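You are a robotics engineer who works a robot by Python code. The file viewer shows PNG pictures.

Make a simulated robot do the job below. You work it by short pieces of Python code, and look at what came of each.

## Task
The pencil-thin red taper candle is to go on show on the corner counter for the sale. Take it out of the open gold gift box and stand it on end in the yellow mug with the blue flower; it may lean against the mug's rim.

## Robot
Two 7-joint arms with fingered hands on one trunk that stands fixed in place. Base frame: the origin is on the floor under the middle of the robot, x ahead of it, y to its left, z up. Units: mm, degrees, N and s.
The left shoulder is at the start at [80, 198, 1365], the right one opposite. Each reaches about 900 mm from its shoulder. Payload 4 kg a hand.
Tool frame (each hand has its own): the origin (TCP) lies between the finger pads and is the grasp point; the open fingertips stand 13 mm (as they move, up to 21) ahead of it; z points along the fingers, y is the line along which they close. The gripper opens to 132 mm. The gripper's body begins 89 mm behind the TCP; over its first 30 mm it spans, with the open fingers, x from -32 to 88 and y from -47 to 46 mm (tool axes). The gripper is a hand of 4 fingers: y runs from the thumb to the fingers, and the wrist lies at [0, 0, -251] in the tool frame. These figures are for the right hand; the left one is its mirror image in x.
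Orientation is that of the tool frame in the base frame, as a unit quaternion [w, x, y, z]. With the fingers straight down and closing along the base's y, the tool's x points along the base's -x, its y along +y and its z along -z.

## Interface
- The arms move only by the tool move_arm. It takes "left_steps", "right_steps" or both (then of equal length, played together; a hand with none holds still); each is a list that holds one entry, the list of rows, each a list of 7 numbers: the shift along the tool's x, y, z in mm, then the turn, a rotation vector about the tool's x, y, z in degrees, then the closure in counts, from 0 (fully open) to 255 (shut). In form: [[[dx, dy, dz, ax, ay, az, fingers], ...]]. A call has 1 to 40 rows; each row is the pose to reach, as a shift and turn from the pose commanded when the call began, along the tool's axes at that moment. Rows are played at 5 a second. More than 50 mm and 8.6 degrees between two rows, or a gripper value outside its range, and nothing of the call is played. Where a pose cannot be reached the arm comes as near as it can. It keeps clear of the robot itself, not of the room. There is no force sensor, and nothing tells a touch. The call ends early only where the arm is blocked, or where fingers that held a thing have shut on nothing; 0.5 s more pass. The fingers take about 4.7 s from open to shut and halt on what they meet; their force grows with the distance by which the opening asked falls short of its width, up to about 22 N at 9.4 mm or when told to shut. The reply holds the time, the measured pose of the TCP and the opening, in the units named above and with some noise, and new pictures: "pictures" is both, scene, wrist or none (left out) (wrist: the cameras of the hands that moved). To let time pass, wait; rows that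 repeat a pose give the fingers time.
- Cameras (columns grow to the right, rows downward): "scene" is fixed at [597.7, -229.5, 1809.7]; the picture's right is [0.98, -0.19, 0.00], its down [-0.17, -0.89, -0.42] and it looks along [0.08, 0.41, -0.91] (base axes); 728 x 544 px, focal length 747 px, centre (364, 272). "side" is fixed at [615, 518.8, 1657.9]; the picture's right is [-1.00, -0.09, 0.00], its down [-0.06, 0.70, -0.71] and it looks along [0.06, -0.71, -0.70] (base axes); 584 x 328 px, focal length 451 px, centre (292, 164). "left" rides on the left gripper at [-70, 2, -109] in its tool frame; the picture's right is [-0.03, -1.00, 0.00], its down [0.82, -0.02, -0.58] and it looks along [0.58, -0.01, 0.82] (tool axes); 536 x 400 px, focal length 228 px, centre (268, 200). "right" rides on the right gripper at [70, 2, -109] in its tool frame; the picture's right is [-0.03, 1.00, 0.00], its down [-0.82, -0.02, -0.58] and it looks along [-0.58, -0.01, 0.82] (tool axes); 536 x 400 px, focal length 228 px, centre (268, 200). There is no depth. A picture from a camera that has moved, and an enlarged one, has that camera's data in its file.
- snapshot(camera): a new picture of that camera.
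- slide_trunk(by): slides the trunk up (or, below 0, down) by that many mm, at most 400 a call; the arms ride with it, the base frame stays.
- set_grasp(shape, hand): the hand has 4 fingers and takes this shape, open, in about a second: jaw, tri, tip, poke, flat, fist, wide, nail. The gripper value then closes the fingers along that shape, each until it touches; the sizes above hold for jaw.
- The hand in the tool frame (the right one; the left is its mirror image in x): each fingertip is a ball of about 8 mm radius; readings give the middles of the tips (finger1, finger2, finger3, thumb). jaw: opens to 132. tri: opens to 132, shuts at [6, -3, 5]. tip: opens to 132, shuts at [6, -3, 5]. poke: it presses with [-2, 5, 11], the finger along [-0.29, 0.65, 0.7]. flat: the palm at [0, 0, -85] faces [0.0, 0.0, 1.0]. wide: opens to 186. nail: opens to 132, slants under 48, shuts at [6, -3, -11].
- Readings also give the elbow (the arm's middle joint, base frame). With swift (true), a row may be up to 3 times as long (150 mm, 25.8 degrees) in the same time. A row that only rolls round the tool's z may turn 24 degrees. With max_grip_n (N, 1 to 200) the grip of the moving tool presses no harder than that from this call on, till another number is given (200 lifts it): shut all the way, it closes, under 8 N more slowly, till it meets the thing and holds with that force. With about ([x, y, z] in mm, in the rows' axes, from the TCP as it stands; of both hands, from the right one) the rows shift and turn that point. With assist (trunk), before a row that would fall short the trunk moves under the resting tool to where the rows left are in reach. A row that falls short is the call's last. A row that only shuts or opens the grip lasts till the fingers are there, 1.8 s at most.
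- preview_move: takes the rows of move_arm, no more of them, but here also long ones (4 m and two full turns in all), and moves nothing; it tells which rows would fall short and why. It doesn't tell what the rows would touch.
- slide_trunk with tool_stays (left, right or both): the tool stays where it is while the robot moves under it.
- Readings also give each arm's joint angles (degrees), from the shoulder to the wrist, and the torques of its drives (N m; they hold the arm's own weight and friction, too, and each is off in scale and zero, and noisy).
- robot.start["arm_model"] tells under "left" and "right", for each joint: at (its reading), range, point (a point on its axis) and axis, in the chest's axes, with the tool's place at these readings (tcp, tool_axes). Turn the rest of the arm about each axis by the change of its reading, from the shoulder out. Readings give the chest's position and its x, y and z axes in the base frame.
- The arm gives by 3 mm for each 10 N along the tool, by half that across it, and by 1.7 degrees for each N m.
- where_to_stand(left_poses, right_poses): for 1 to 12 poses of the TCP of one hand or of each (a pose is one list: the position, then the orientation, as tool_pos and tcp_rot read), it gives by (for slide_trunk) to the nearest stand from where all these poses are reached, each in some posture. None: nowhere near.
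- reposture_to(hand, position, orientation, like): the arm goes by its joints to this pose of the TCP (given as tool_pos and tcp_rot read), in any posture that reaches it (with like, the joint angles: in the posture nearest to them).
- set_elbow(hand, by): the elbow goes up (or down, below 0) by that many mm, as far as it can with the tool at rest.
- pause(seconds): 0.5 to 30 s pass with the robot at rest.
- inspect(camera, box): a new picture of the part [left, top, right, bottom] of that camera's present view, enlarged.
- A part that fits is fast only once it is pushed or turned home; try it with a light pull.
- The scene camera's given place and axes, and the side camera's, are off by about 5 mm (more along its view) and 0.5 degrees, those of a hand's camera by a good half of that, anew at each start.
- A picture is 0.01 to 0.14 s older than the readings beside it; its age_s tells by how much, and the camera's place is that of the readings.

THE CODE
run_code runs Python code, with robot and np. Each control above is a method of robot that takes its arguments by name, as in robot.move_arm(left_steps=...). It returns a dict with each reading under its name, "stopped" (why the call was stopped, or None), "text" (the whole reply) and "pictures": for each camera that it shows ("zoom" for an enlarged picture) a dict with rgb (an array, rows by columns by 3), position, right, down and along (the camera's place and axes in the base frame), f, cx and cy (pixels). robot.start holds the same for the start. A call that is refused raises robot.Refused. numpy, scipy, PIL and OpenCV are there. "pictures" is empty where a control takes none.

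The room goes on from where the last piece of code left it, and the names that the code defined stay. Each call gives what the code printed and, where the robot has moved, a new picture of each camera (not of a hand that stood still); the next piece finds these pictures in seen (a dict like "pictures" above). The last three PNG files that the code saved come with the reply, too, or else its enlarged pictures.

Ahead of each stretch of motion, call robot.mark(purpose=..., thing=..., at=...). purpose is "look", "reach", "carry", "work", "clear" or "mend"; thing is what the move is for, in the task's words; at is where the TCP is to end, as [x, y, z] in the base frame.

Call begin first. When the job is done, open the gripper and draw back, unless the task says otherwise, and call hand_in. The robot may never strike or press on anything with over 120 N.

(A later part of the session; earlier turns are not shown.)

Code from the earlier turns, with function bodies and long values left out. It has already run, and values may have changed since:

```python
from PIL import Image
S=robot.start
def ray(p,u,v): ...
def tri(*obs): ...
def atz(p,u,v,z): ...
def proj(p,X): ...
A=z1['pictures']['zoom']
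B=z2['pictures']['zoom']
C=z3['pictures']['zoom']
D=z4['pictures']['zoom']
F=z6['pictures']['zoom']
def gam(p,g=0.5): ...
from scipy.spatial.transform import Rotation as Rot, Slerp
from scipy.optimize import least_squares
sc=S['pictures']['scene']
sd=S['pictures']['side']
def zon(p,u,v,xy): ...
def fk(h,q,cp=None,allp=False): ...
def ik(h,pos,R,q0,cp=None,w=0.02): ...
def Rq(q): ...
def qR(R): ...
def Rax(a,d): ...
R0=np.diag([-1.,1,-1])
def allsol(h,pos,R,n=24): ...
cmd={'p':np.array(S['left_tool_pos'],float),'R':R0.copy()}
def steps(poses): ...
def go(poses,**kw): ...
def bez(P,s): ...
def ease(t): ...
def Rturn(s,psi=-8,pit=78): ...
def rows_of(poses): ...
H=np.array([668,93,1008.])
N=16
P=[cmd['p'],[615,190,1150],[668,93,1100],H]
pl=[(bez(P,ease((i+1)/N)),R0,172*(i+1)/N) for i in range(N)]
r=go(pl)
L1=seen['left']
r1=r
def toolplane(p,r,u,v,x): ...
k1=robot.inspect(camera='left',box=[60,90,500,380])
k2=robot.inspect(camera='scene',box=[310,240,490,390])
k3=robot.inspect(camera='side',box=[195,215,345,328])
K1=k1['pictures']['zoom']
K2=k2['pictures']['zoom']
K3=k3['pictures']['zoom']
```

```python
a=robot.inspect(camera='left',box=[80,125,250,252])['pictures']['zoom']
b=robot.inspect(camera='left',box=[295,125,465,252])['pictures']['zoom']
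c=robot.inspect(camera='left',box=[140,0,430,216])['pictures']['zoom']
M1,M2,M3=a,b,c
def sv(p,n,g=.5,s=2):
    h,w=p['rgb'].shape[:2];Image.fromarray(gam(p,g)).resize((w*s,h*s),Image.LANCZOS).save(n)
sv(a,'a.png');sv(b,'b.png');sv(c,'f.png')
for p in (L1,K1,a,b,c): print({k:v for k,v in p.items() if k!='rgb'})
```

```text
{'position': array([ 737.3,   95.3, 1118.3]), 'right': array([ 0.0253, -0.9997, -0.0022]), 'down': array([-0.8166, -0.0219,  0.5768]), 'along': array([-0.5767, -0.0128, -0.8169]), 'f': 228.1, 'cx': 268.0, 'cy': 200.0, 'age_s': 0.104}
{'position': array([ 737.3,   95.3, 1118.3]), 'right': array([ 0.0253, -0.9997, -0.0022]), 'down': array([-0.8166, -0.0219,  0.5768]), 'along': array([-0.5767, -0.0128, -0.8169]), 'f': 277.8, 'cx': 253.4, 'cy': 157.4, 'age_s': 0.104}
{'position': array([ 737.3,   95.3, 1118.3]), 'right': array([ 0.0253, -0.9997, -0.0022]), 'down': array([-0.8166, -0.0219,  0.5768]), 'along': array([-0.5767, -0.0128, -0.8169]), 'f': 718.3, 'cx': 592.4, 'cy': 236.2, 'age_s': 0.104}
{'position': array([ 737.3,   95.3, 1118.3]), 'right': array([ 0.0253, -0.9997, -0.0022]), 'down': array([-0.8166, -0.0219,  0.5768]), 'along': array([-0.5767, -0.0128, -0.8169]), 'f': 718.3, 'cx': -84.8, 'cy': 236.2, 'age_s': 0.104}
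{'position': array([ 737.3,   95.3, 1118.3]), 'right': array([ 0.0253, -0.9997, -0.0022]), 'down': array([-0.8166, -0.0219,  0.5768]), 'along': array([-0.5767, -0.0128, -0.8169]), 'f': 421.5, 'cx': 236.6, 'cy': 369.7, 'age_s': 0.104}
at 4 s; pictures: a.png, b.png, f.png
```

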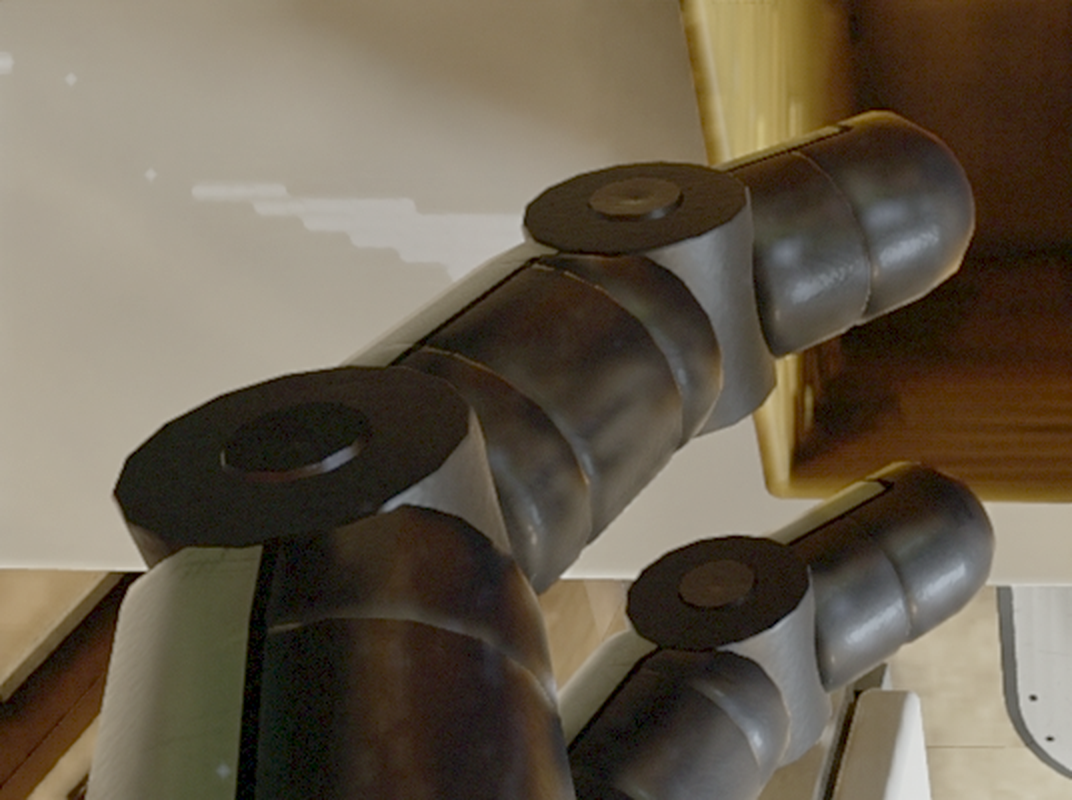

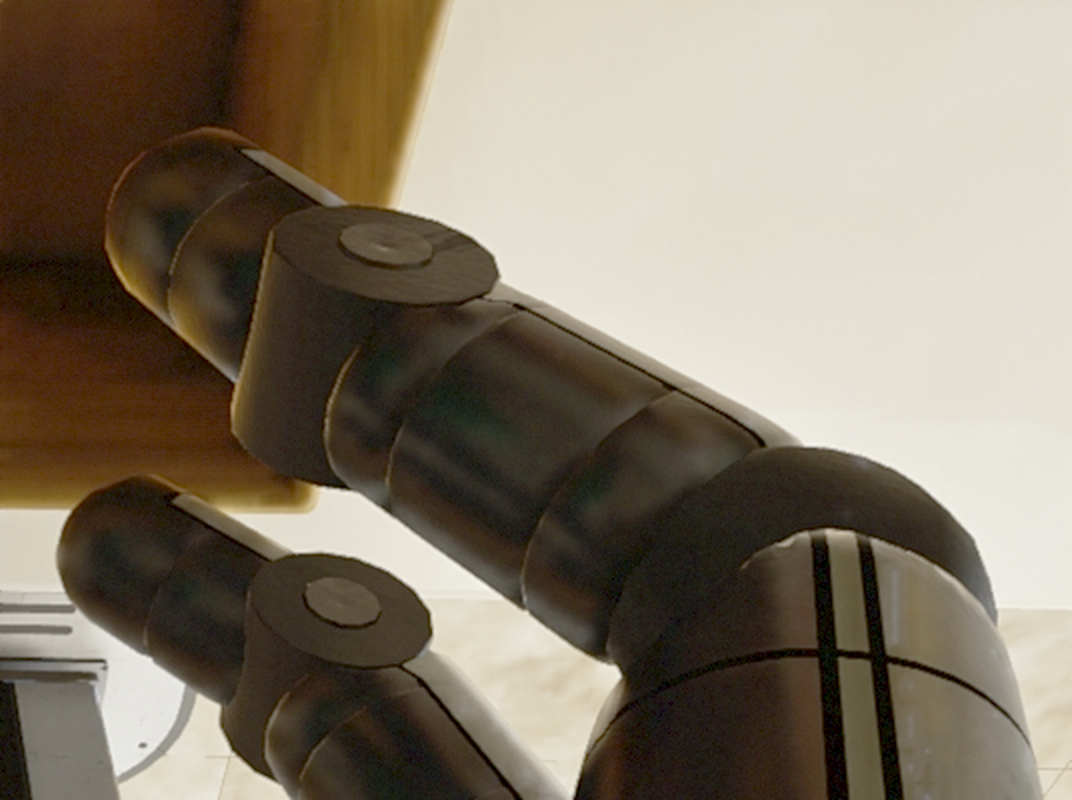

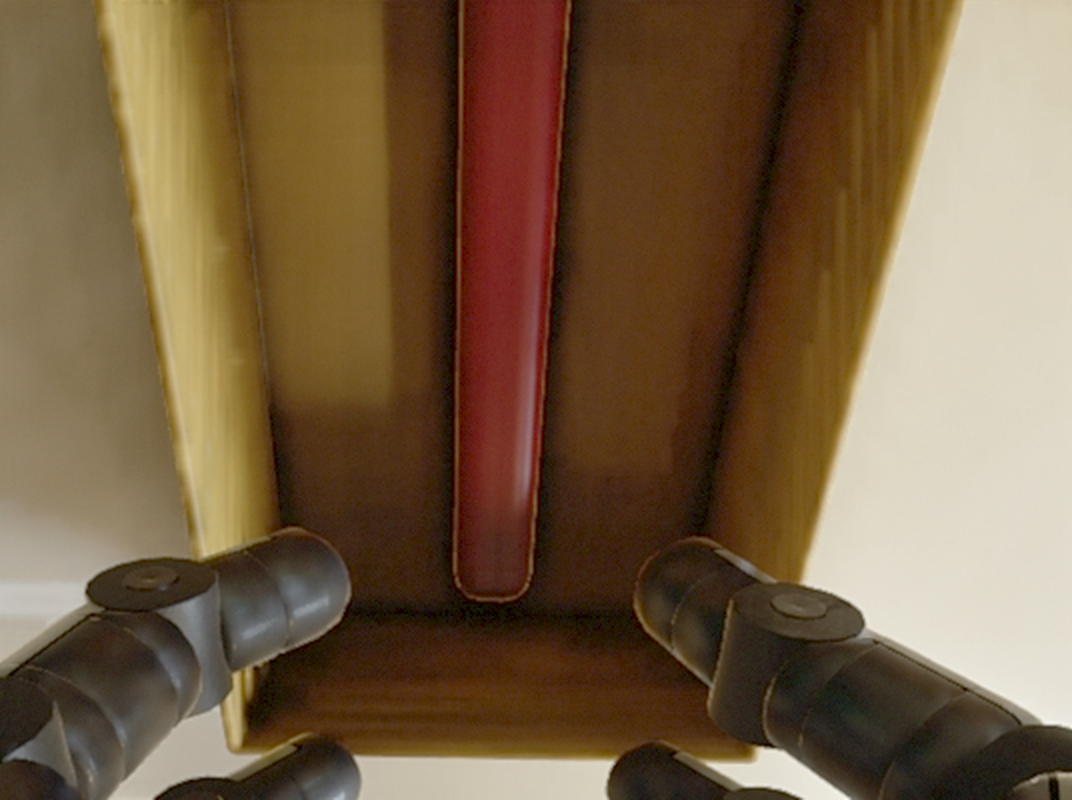

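```python
def adj(p,d,r=None):
    q=dict(p)
    Rt=np.eye(3) if r is None else Rq(r['left_tcp_rot'])
    dR=Rot.from_rotvec(Rt@np.radians(d[3:6])).as_matrix()
    q['position']=p['position']+Rt@d[:3]
    for k in ('right','down','along'): q[k]=dR@p[k]
    return q
CAM=np.array([-70,2,-109.]);CR=np.array([[-0.03,-1,0],[0.82,-0.02,-0.58],[0.58,-0.01,0.82]])
Rt1=Rq(r1['left_tcp_rot']);tp1=L1['position']-Rt1@CAM;print('tcp from cam',tp1, r1['left_tool_pos'])
balls=[(M1,[-18,29.05,5],[(885,111),(935,137),(963,175),(974,215),(962,265),(940,288)]),
(M1,[18,29.05,5],[(910,462),(950,473),(980,500),(994,540),(985,585),(962,610)]),
(M2,[-18,-29.05,5],[(213,127),(165,140),(125,170),(107,215),(107,250),(125,287)]),
(M2,[18,-29.05,5],[(145,474),(100,488),(68,515),(56,552),(66,592),(85,615)])]
def dpt(p,u,v,X):
    o,d=ray(p,u,v);return np.linalg.norm(np.cross(X-o,d))
def dvec(p,u,v,X):
    o,d=ray(p,u,v);w=X-o;w=w-d*(w@d);return [w@p['right'],w@p['down']]
def dline(p,u,v,X,Y):
    o,d=ray(p,u,v);n=np.cross(d,Y-X);return (X-o)@n/np.linalg.norm(n)
def unpack(x):
    cx,cy,zt,hx,hy,an=x[18:24];Rz=Rax('z',an)
    cs=[np.array([cx,cy,zt])+Rz@np.array([sx*hx,sy*hy,0]) for sx,sy in [(-1,1),(1,1),(1,-1),(-1,-1)]]
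    return cs,np.array([x[24],x[25],x[28]]),np.array([x[26],x[27],x[28]]),x[29],x[30]
def res(x):
    dh,ds,dd=x[:6],x[6:12],x[12:18];cs,c0,c1,cr,br=unpack(x)
    o=list(dh[:3]/2.5)+list(dh[3:]/.3)+list(ds[:3]/5)+list(ds[3:]/.5)+list(dd[:3]/5)+list(dd[3:]/.5)
    for p,c,uv in balls:
        pp=adj(p,dh,r1)
        o+=[(dpt(pp,u/2,v/2,tp1+Rt1@np.array(c))-br)/.3 for u,v in uv]
    a_,b_,f_,m_=adj(A,ds),adj(B,dd),adj(F,dh,S),adj(M3,dh,r1)
    for X,ua,ub in zip(cs,[(96,124),(555,47),(638,373),(151,457)],[(436,254),(131,231),(176,46),(448,66)]):
        o+=list(np.r_[dvec(a_,*ua,X),dvec(b_,*ub,X)]/.8)
    o+=list(np.r_[dvec(f_,134,156,cs[0]),dvec(f_,402,164,cs[3])]/1.5)
    o+=list(np.r_[dvec(m_,228/2,753/2,cs[0]),dvec(m_,756/2,763/2,cs[3])]/.6)
    o+=[dline(m_,u/2,v/2,cs[0],cs[1])/.5 for u,v in [(95,0),(160,380),(190,550)]]
    o+=[dline(m_,u/2,v/2,cs[3],cs[2])/.5 for u,v in [(964,0),(865,370),(805,580)]]
    o+=[(abs(dline(m_,u/2,v/2,c0,c1))-cr)/.5 for u,v in [(458,0),(456,300),(453,570),(572,0),(552,300),(533,575)]]
    o+=[(abs(dline(a_,u,v,c0,c1))-cr)/.7 for u,v in [(350,273),(358,335),(200,298),(208,360),(505,246),(515,306)]]
    o+=[(abs(dline(b_,u,v,c0,c1))-cr)/.7 for u,v in [(205,170),(203,210),(400,186),(400,226)]]
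    o+=[(abs(dline(f_,u,v,c0,c1))-cr)/1.5 for u,v in [(222,0),(277,0),(192,97),(241,102)]]
    o+=[dvec(a_,172,333,c0)[0],dvec(b_,413,206,c0)[0],dvec(a_,537,273,c1)[0],dvec(b_,191,189,c1)[0]]
    return np.array(o)
x0=np.r_[np.zeros(18),705,93,975,79,59,0,640,93,770,93,920,10.5,8]
ba=least_squares(res,x0);x=ba.x;sig=np.sqrt(np.diag(np.linalg.inv(ba.jac.T@ba.jac)))
np.set_printoptions(suppress=True,linewidth=150)
print('hand',x[:6].round(2),'scene',x[6:12].round(2),'side',x[12:18].round(2))
print('box',x[18:24].round(1),sig[18:24].round(1));print('candle',x[24:].round(1),sig[24:].round(1));print('rms',np.sqrt((ba.fun**2).mean()),np.abs(ba.fun).max())
dh,ds,dd=x[:6],x[6:12],x[12:18]
rr=dict(r1);rr['left_tool_pos']=tp1
m1,m2,m3=[adj(p,dh,r1) for p in (M1,M2,M3)]
for xx in (-26,-27,-28,-29):
    print(xx,'PIP disc',[toolplane(m1,rr,u/2,v/2,xx)[1:] for u,v in [(114,492),(127,458),(175,418),(470,410),(440,470),(295,440)]],'DIP',toolplane(m1,rr,636/2,200/2,xx)[1:],toolplane(m1,rr,717/2,585/2,xx+36)[1:])
print('thumb',[toolplane(m2,rr,u/2,v/2,-24)[1:] for u,v in [(997,610),(975,540)]])
k2a=adj(K2,ds);k3a=adj(K3,dd)
for z in (-49,-51):
  zz=tp1[2]-z
  print('scene knuckle',atz(k2a,225,350,zz),atz(k2a,345,334,zz))
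print('floor',zon(adj(A,ds),528,135,unpack(x)[0][1][:2]-[3,3]), 'inner rim',atz(m3,243/2,740/2,x[20]))
```

```text
tcp from cam [ 667.51450136   93.65792893 1009.15657243] [666.4, 93.3, 1008.8]
hand [-0.9   1.92  1.66 -0.09 -0.11  0.14] scene [ 1.97  0.27 -1.81 -0.45 -0.14  0.56] side [-0.48  3.06 -0.64  0.14  0.01 -0.22]
box [705.6  90.6 962.9  80.7  60.   -0.1] [1.  0.3 1.3 0.5 0.4 0.2]
candle [640.5  90.7 771.8  90.6 906.1  10.9   8.2] [1.4 0.4 1.3 0.4 1.6 0.2 0.1]
rms 0.45687822335976114 1.1451899351302703
-26 PIP disc [array([ 58.1, -47.5]), array([ 59.3, -44.5]), array([ 59. , -40.6]), array([ 43.3, -39.1]), array([ 42.5, -45. ]), array([ 51.4, -42.5])] DIP [ 42.7 -11. ] [ 42.7 -11.2]
-27 PIP disc [array([ 56.9, -48.9]), array([ 58. , -45.9]), array([ 57.7, -42.1]), array([ 42.4, -40.7]), array([ 41.6, -46.4]), array([ 50.3, -43.9])] DIP [ 41.9 -13.2] [ 42.2 -12.4]
-28 PIP disc [array([ 55.7, -50.2]), array([ 56.8, -47.3]), array([ 56.5, -43.6]), array([ 41.5, -42.2]), array([ 40.8, -47.8]), array([ 49.3, -45.4])] DIP [ 41.  -15.3] [ 41.7 -13.6]
-29 PIP disc [array([ 54.5, -51.5]), array([ 55.6, -48.7]), array([ 55.3, -45.1]), array([ 40.7, -43.7]), array([ 39.9, -49.2]), array([ 48.2, -46.8])] DIP [ 40.1 -17.5] [ 41.3 -14.8]
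thumb [array([-57.2, -51. ]), array([-59.9, -45. ])]
scene knuckle [ 648.    29.4 1058.2] [ 683.4   27.9 1058.2]
scene knuckle [ 647.8   28.7 1060.2] [ 683.2   27.2 1060.2]
floor [783.3 147.4 895.7] inner rim [628.6 146.7 962.9]
at 4 s; pictures: none, as the robot has not moved
```

```python
g1=robot.inspect(camera='side',box=[305,50,402,105])['pictures']['zoom']
sv(g1,'a.png',.7,2)
Image.fromarray(gam(sc,.7)[90:170,200:300]).resize((1000,800),Image.BICUBIC).save('b.png')
sv(F,'f.png',.5,2)
print(r1['right_tool_pos'],r1['right_tcp_rot'])
for t in [[18,74,5],[-18,74,5],[-18,-74,5],[18,-74,5]]:
    X=np.array(r1['right_tool_pos'])+Rq(r1['right_tcp_rot'])@t
    Y=np.array(S['left_tool_pos'])+Rq(S['left_tcp_rot'])@t
    print(t,'side',(proj(g1,X)*2).round(),(proj(adj(g1,dd),X)*2).round(),'scene',((proj(sc,Y)-[200,90])*10).round(),((proj(adj(sc,ds),Y)-[200,90])*10).round())
```

```text
[566.5, -249.8, 1172.6] [0.0, 0.0, 1.0, 0.0]
[18, 74, 5] side [680. 527.] [660. 497.] scene [ 179. -458.] [ 184. -540.]
[-18, 74, 5] side [447. 515.] [428. 485.] scene [ 504. -508.] [ 511. -586.]
[-18, -74, 5] side [456.  21.] [436.  -6.] scene [689. 601.] [685. 531.]
[18, -74, 5] side [663.  31.] [642.   3.] scene [339. 659.] [333. 585.]
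at 4 s; pictures: a.png, b.png, f.png
```

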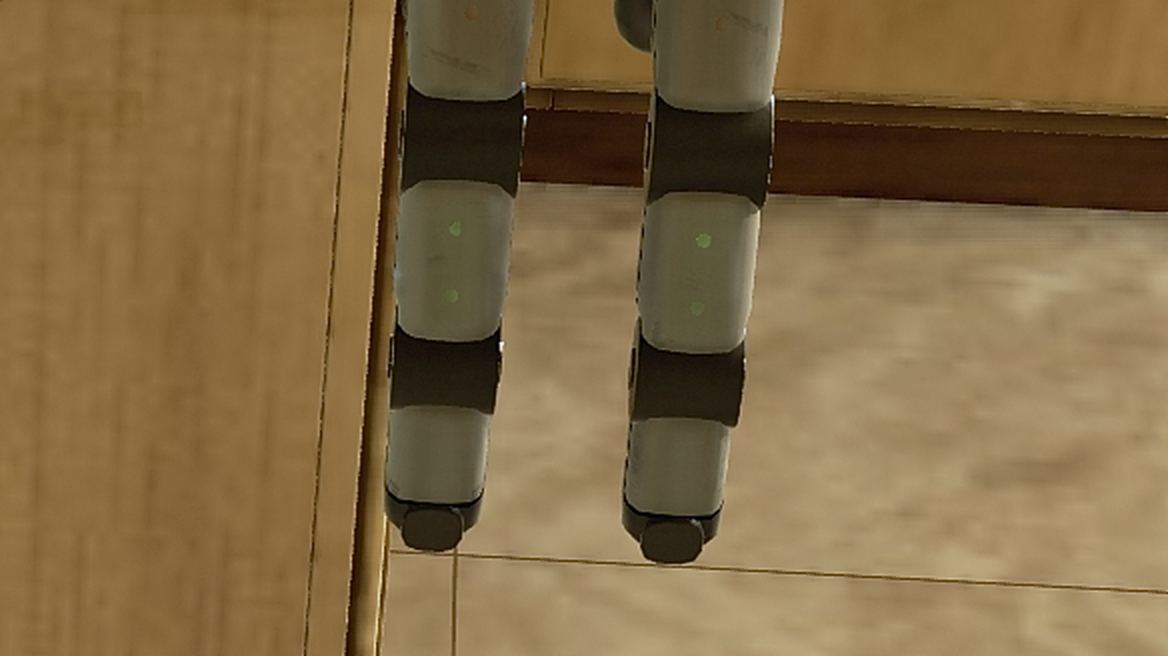

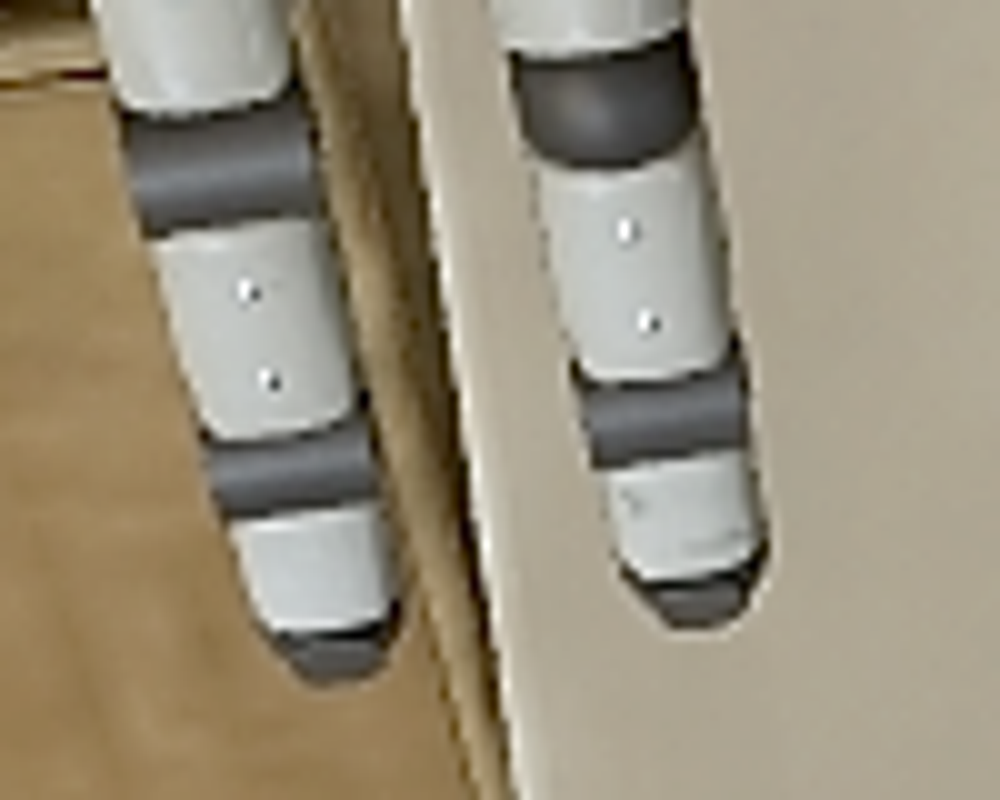

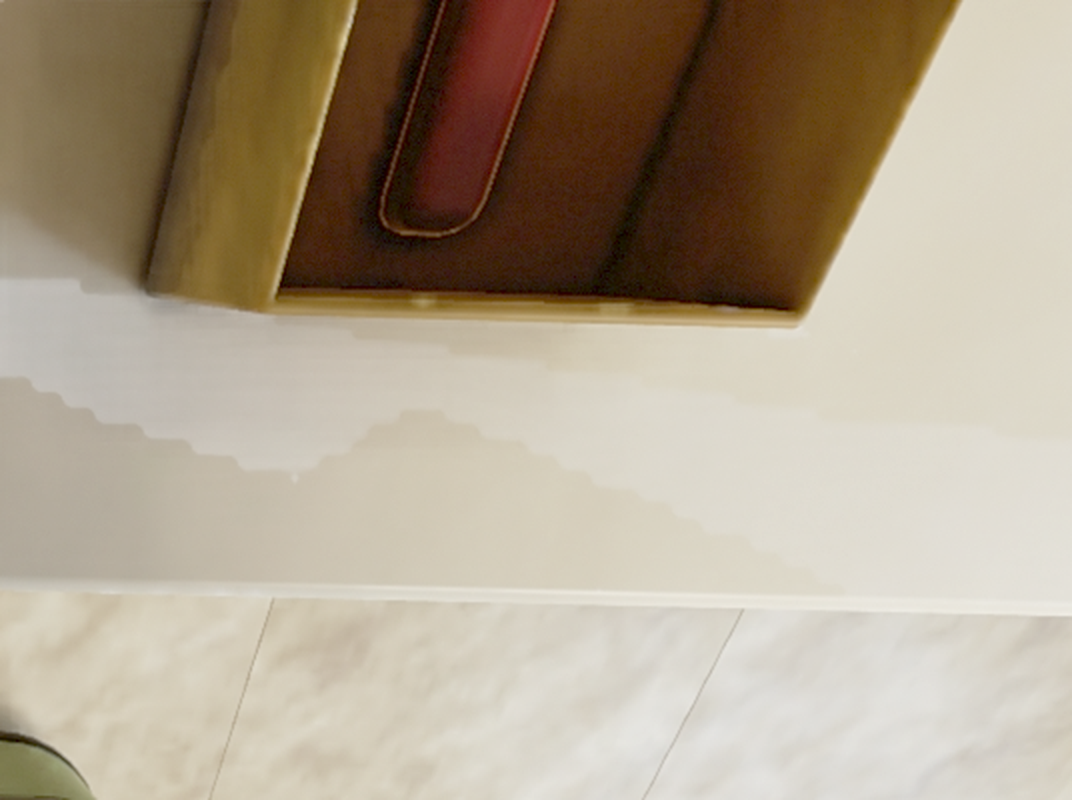

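```python
def res2(x):
    o=list(res(x));ds,dd=x[6:12],x[12:18]
    for t,uv in [([18,74,5],(671,512)),([-18,74,5],(435,500))]:
        o+=list(np.array(dvec(adj(g1,dd),uv[0]/2,uv[1]/2,np.array(r1['right_tool_pos'])+Rq(r1['right_tcp_rot'])@t))/1.2)
    for t,uv in [([18,-74,5],(328,608)),([-18,-74,5],(694,555))]:
        o+=list(np.array(dvec(adj(sc,ds),uv[0]/10+200,uv[1]/10+90,np.array(S['left_tool_pos'])+Rq(S['left_tcp_rot'])@t))/1.2)
    return np.array(o)
ba=least_squares(res2,x);x=ba.x;sig=np.sqrt(np.diag(np.linalg.inv(ba.jac.T@ba.jac)))
print('hand',x[:6].round(2),'scene',x[6:12].round(2),'side',x[12:18].round(2))
print('box',x[18:24].round(1),sig[18:24].round(1));print('candle',x[24:].round(1),sig[24:].round(1));print('rms',np.sqrt((ba.fun**2).mean()),np.abs(ba.fun).max())
dh,ds,dd=x[:6],x[6:12],x[12:18]
cs=unpack(x)[0]
print('floor',zon(adj(A,ds),528,135,cs[1][:2]-[3,3]),zon(adj(B,dd),194,117,cs[2][:2]-[3,-3]),'counter',zon(adj(A,ds),162,515,cs[3][:2]),zon(adj(B,dd),431,317,cs[0][:2]))
m3=adj(M3,dh,r1)
print('floor edges handcam',zon(m3,245/2,150/2,[735,cs[0][1]-3]),[atz(m3,245/2,150/2,z) for z in (895,900,905)],[atz(m3,773/2,150/2,z) for z in (895,900,905)])
print('candle end handcam',atz(m3,492/2,602/2,x[28]+6))
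print('mug',tri((adj(C,ds),350,230),(adj(D,dd),324,125)))
```

```text
hand [-0.9   2.    1.29 -0.07 -0.18  0.12] scene [ 2.18  1.58  2.58 -0.6  -0.13  0.53] side [ 0.5   4.32  1.8   0.11  0.11 -0.11]
box [706.3  90.6 963.5  81.   59.9  -0.1] [0.7 0.3 1.  0.4 0.3 0.2]
candle [641.1  90.7 772.8  90.6 906.6  10.9   8.2] [1.1 0.4 1.2 0.4 1.4 0.2 0.1]
rms 0.4892968246107311 1.192947372162496
floor [784.3 147.5 896.3] [782.7  33.1 893.3] counter [626.6  30.7 893.7] [626.2 150.6 893.8]
floor edges handcam [736.7 147.7 893.3] [array([736.7, 147.3, 895. ]), array([736.8, 146.2, 900. ]), array([736.8, 145. , 905. ])] [array([739.4,  33.4, 895. ]), array([739.3,  34.8, 900. ]), array([739.3,  36.3, 905. ])]
candle end handcam [639.6  90.7 912.6]
mug (array([787.3, -86.7, 993.5]), [0.7, 0.7])
at 4 s; pictures: none, as the robot has not moved
```

```python
T=np.array([667.8,90.0,934.])
robot.mark(purpose='reach',thing='red taper candle',at=[667.8,90.0,911.0])
N=7;P=[cmd['p'],[T[0],T[1],985],[T[0],T[1],960],T]
pl=[(bez(P,ease((i+1)/N)),R0,172+(198-172)*min(1,(i+1)/4)) for i in range(N)]
print(steps(pl))
r2=go(pl)
N1=robot.inspect(camera='left',box=[60,20,500,348])['pictures']['zoom']
N2=robot.inspect(camera='scene',box=[310,240,490,390])['pictures']['zoom']
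N3=robot.inspect(camera='side',box=[225,255,325,328])['pictures']['zoom']
sv(N1,'a.png');sv(N2,'b.png',.7,1);sv(N3,'f.png',.6,2)
```

```text
(np.float64(15.8), np.float64(0.0))
stopped None cmd [667.8  90.  934. ]
t 6.2
left_tool_pos [667.8, 89.7, 933.1]
left_tcp_rot [-0.001, 0.0, 1.0, 0.0]
left_width 30.7
left_fingertips [[-18.6, 23.0, 4.9], [17.5, 23.5, 4.9], [17.4, -22.8, 5.1], [-18.6, -22.8, 4.7]]
left_joint angles [-10.4, 44.2, 26.8, 19.4, 35.3, -109.8, 135.8]
left_joint torques [-0.05, 20.18, 14.94, 5.99, -0.11, 0.3, -0.15]
chest position [4.2, -1.1, 1361.4]
at 6 s; pictures: scene, left, side, a.png, b.png, f.png
```

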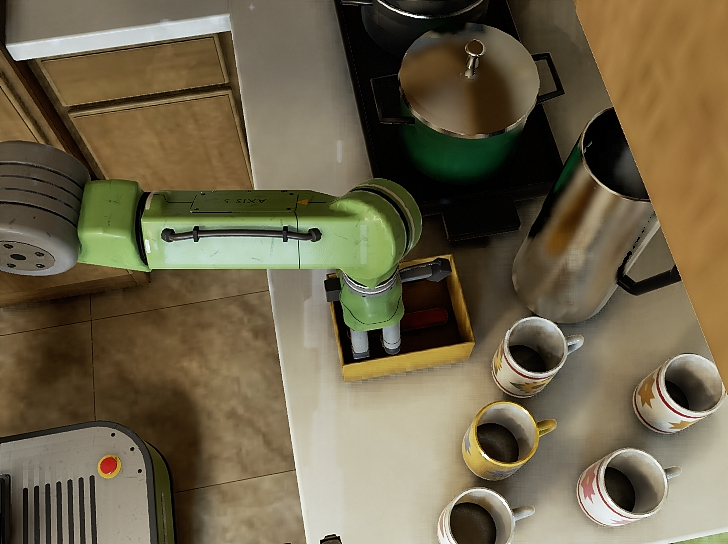

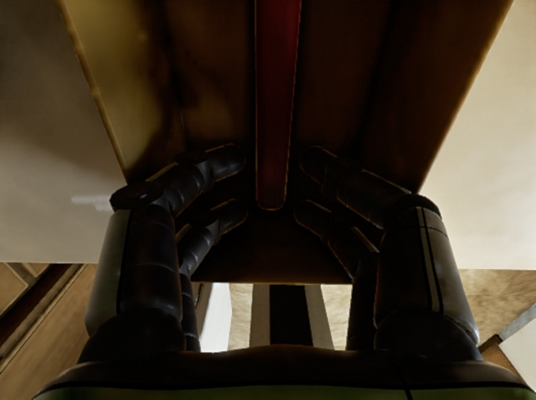

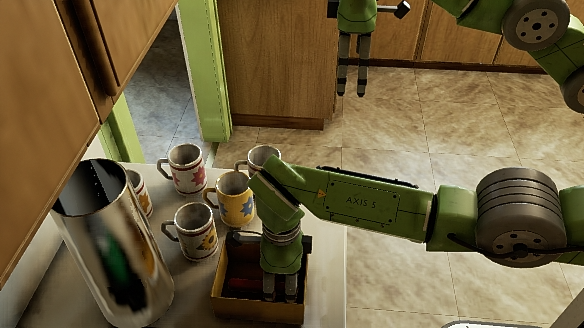

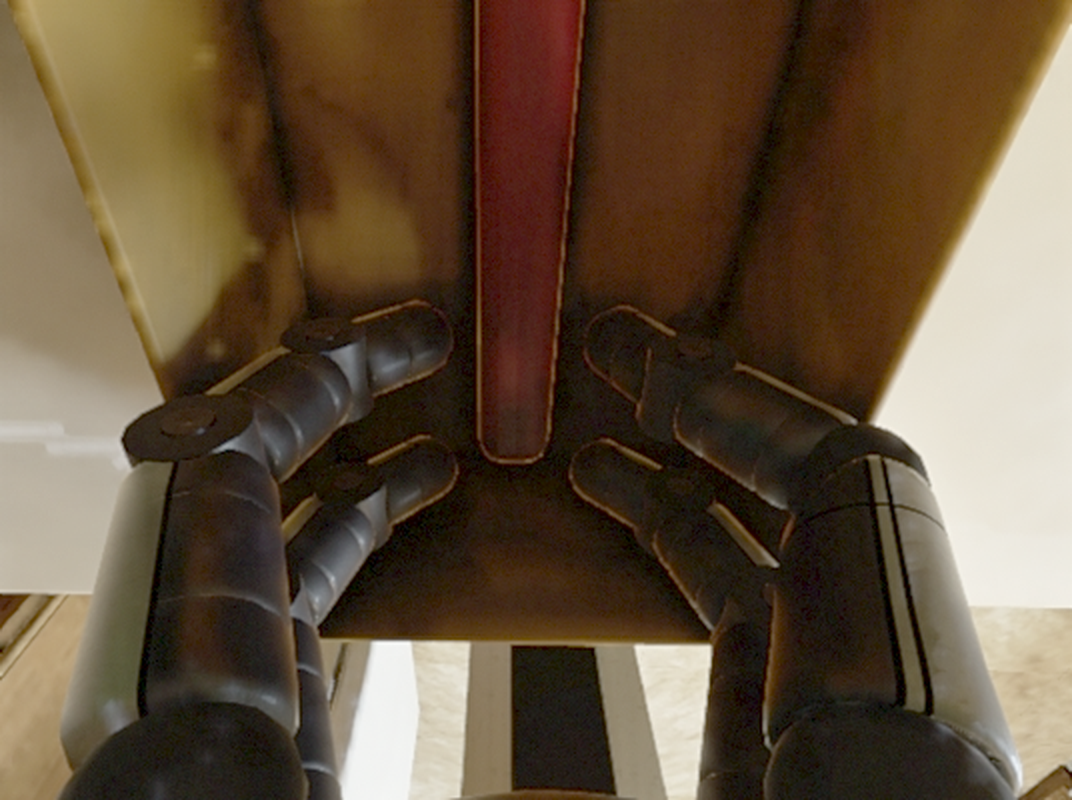

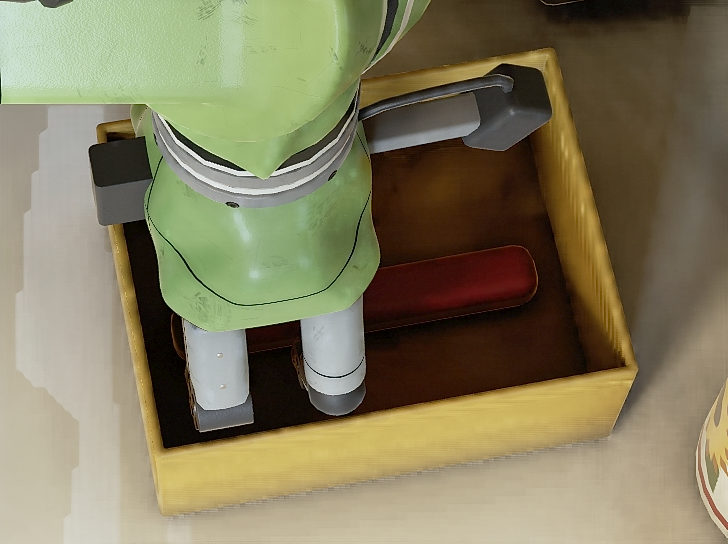

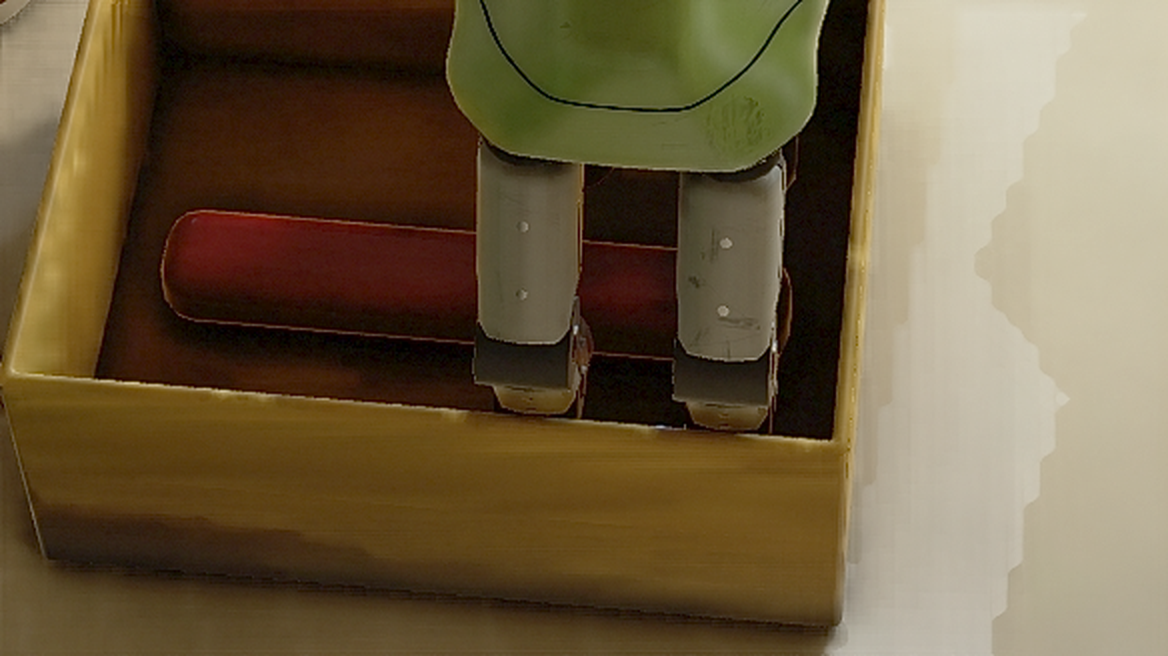

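```python
n1=adj(N1,dh,r2);Rt2=Rq(r2['left_tcp_rot']);tp2=N1['position']-Rt2@CAM;print(tp2)
rr=dict(r2);rr['left_tool_pos']=tp2
def f(a):
    c0=np.array([640,a[0],a[2]]);c1=np.array([770,a[1],a[2]])
    return [abs(dline(m3,u/2,v/2,c0,c1))-a[3] for u,v in [(458,0),(456,300),(453,570),(572,0),(552,300),(533,575)]]+[abs(dline(n1,u/2,v/2,c0,c1))-a[3] for u,v in [(474,0),(476,220),(477,435),(587,0),(570,220),(552,435)]]
print('candle y0,y1,z,r',least_squares(f,[90,90,907,11]).x.round(1))
for z in (960,963.5,967):
    print(z,'rim now',[atz(n1,u/2,v/2,z)[:2] for u,v in [(9,0),(160,390),(1072,22),(874,420),(520,643)]],'before',[atz(m3,u/2,v/2,z)[:2] for u,v in [(160,380),(865,370),(490,757)]])
for z in (912,915,918): print('end',atz(n1,514/2,464/2,z),atz(m3,492/2,602/2,z))
print('knuckle',[toolplane(n1,rr,u/2,v/2,-27)[1:] for u,v in [(121,438),(127,425),(145,411)]],[toolplane(n1,rr,u/2,v/2,-24)[1:] for u,v in [(929,480),(920,457)]])
```

```text
[666.48214022  89.8        933.74021786]
candle y0,y1,z,r [ 90.3  90.4 910.   10.6]
960 rim now [array([740.9, 151.5]), array([689.1, 151.6]), array([741.5,  28.1]), array([685.9,  28.9]), array([620.2,  88.3])] before [array([703.6, 151.9]), array([708.2,  29. ]), array([623.2,  91.3])]
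963.5 rim now [array([740.7, 149. ]), array([691.2, 149.1]), array([741.3,  30.9]), array([688.1,  31.7]), array([625.3,  88.6])] before [array([704.4, 150.7]), array([708.9,  30.5]), array([625.8,  91.4])]
967 rim now [array([740.6, 146.5]), array([693.3, 146.6]), array([741.1,  33.7]), array([690.3,  34.5]), array([630.3,  88.8])] before [array([705.2, 149.5]), array([709.6,  32.1]), array([628.4,  91.5])]
end [637.6  89.9 912. ] [639.3  90.7 912. ]
end [639.9  90.  915. ] [640.7  90.8 915. ]
end [642.3  90.1 918. ] [642.2  90.9 918. ]
knuckle [array([ 55.1, -46.6]), array([ 56.1, -43.5]), array([ 55.6, -39.8])] [array([-54.5, -48.7]), array([-56.5, -43.4])]
at 6 s; pictures: none, as the robot has not moved
```

```python
G=np.array([667.8,90.4,913.])
robot.mark(purpose='reach',thing='red taper candle',at=G.tolist())
pl=[(np.array([G[0],G[1],z]),R0,204) for z in (929,922,916,913)]+[(G,R0,255)]
r3=go(pl,max_grip_n=12)
O1=robot.inspect(camera='left',box=[130,70,430,294])['pictures']['zoom']
O2=robot.inspect(camera='scene',box=[310,240,490,390])['pictures']['zoom']
sv(O1,'a.png',.45);sv(O2,'b.png',.7,1)
```

```text
stopped None cmd [667.8  90.4 913. ]
t 8.6
left_tool_pos [667.9, 90.0, 914.8]
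left_tcp_rot [0.0, 0.001, 1.0, 0.002]
left_width 14.7
left_fingertips [[-18.1, 15.7, 4.9], [17.7, 15.8, 5.0], [18.2, -14.8, 5.1], [-18.2, -15.8, 4.7]]
left_joint angles [-10.4, 46.0, 22.3, 19.1, 33.1, -105.5, 133.6]
left_joint torques [0.23, 19.55, 13.83, 5.09, 0.12, 0.31, -0.25]
chest position [3.9, -1.0, 1361.4]
at 9 s; pictures: scene, left, side, a.png, b.png
```

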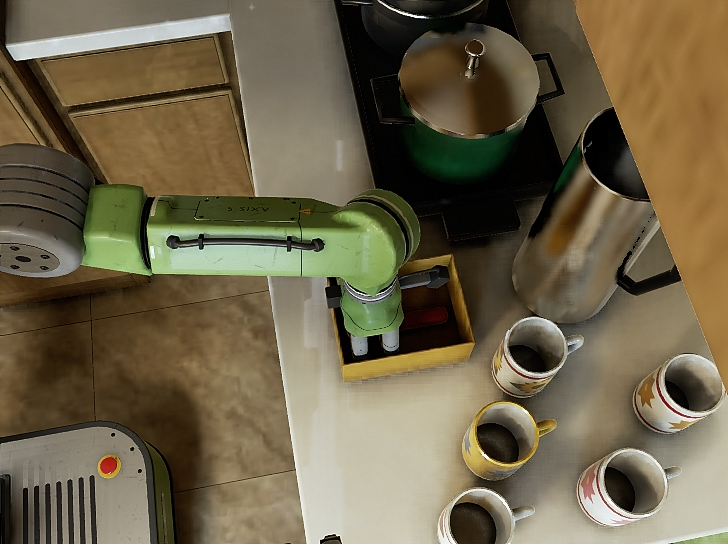

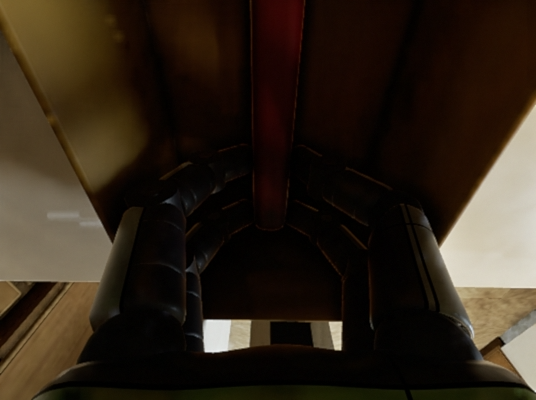

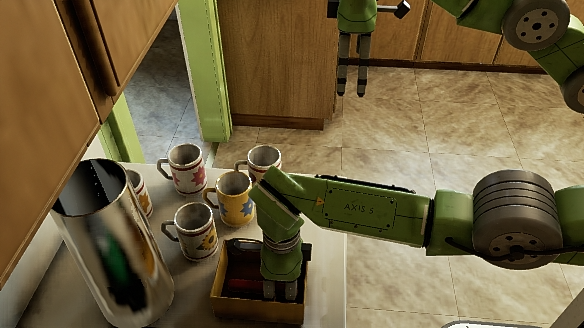

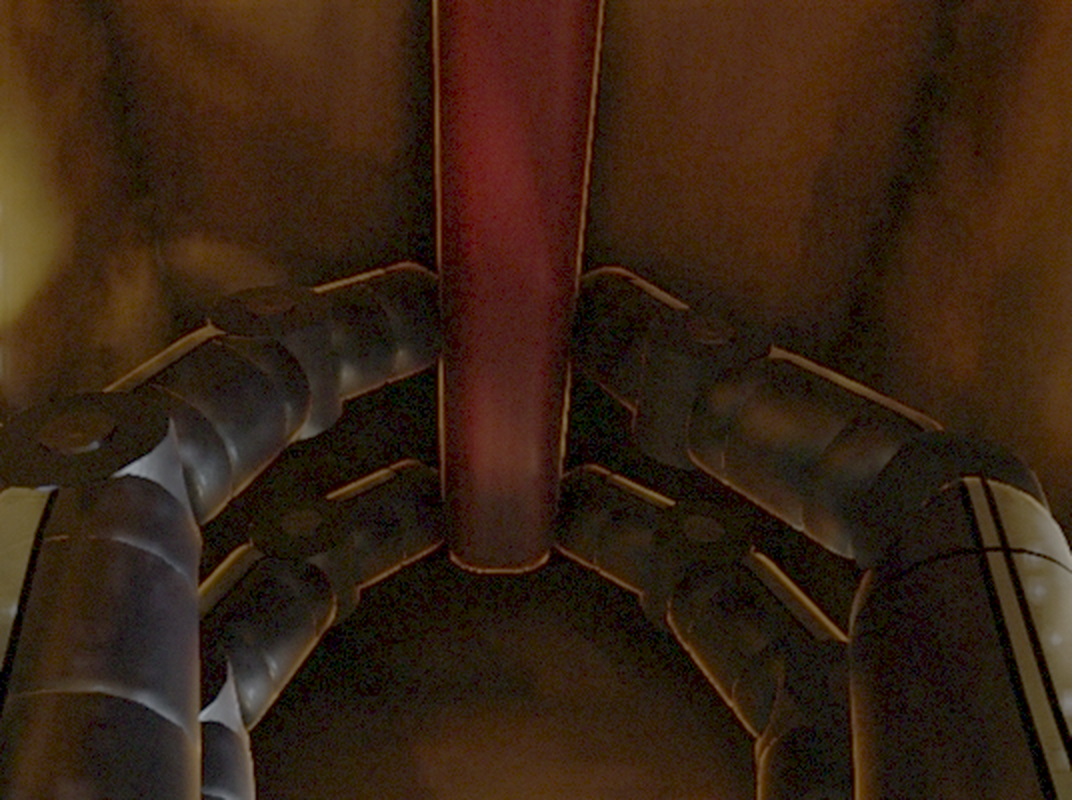

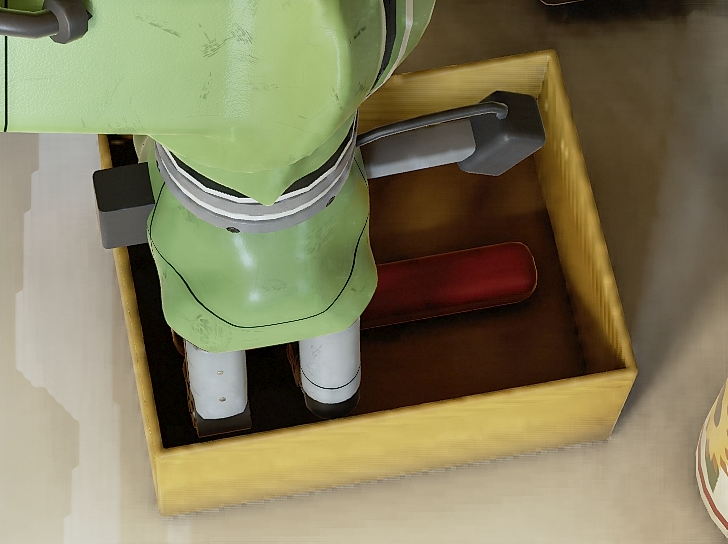

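```python
def toolcam(p,r):
    q=adj(p,dh,r);Rt=Rq(r['left_tcp_rot']);t=p['position']-Rt@CAM
    q['position']=Rt.T@(q['position']-t)
    for k in ('right','down','along'): q[k]=Rt.T@q[k]
    return q
o1=toolcam(O1,r3)
for rad in (9.5,10,10.6,11):
    def f(a):
        c0=np.array([18,a[0],a[1]]);c1=np.array([-50,a[2],a[3]])
        return [abs(dline(o1,u/2,v/2,c0,c1))-rad for u,v in [(433,0),(437,200),(440,430),(606,0),(587,200),(567,430)]]
    print(rad,least_squares(f,[0,5,0,5]).x.round(1))
print('end',[atz(o1,500/2,574/2,z) for z in (-9,-6,-3)])
print(proj(o1,[[-18,15.5,5],[-18,-15.5,5],[18,15.5,5],[18,-15.5,5]])*2)
s=robot.snapshot(camera='left');print(s['text'])
O3=robot.inspect(camera='side',box=[225,255,325,328])['pictures']['zoom'];sv(O3,'f.png',.6,2)
O4=robot.inspect(camera='left',box=[200,130,345,238])['pictures']['zoom'];sv(O4,'a.png',.4,2)
```

```text
9.5 [ 0.9 -4.2  0.8 -4.3]
10 [0.7 1.2 0.7 1.2]
10.6 [0.5 7.8 0.5 7.7]
11 [ 0.4 12.1  0.3 12.1]
end [array([20.2,  0.7, -9. ]), array([23. ,  0.6, -6. ]), array([25.8,  0.5, -3. ])]
[[408.15376805 320.2981453 ]
 [613.78447455 324.53052253]
 [415.76705993 508.68371764]
 [591.7752685  511.74831401]]
taken
at 9 s; pictures: f.png, a.png
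```

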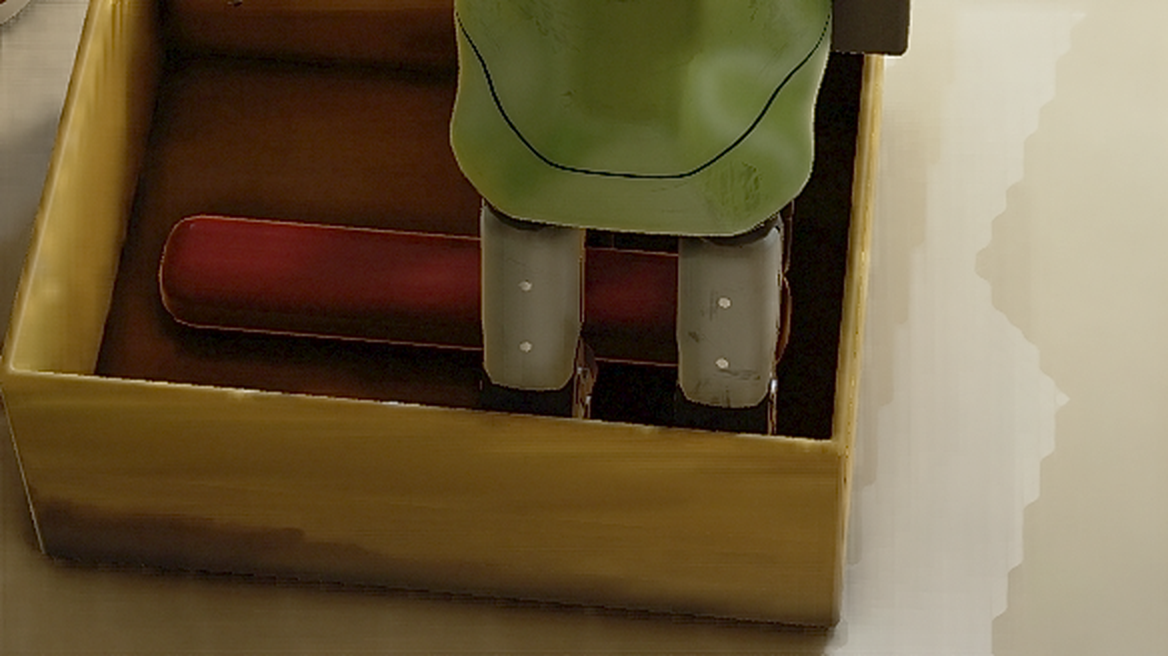

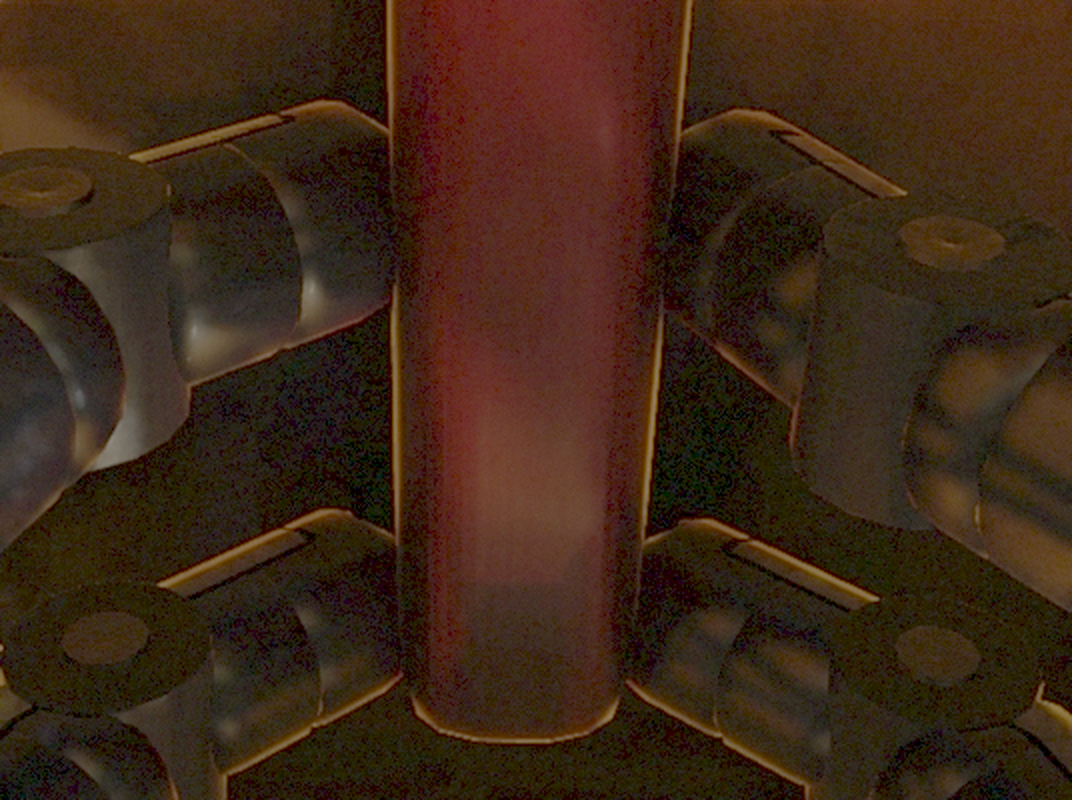

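```python
U=np.array([667.8,90.0,1010.])
robot.mark(purpose='carry',thing='red taper candle',at=U.tolist())
pl=[(np.array([U[0],U[1],z]),R0,255) for z in (917,925,937,954,974,992,1004,1010)]
r4=go(pl)
O5=robot.inspect(camera='left',box=[130,70,430,294])['pictures']['zoom']
O6=robot.inspect(camera='scene',box=[310,220,510,390])['pictures']['zoom']
O7=robot.inspect(camera='side',box=[205,235,335,328])['pictures']['zoom']
sv(O5,'a.png',.5);sv(O6,'b.png',.7,1);sv(O7,'f.png',.6,2)
```

```text
stopped None cmd [ 667.8   90.  1010. ]
t 10.7
left_tool_pos [665.4, 90.7, 1010.3]
left_tcp_rot [0.0, 0.001, 1.0, 0.001]
left_width 14.6
left_fingertips [[-18.1, 15.7, 4.9], [17.7, 15.8, 5.0], [18.2, -14.8, 5.1], [-18.2, -15.8, 4.7]]
left_joint angles [-10.4, 42.4, 41.1, 14.7, 41.6, -121.4, 142.0]
left_joint torques [-0.07, 21.51, 14.77, 5.74, 0.01, 0.3, -0.1]
chest position [4.2, -1.1, 1361.4]
at 11 s; pictures: scene, left, side, a.png, b.png, f.png
```

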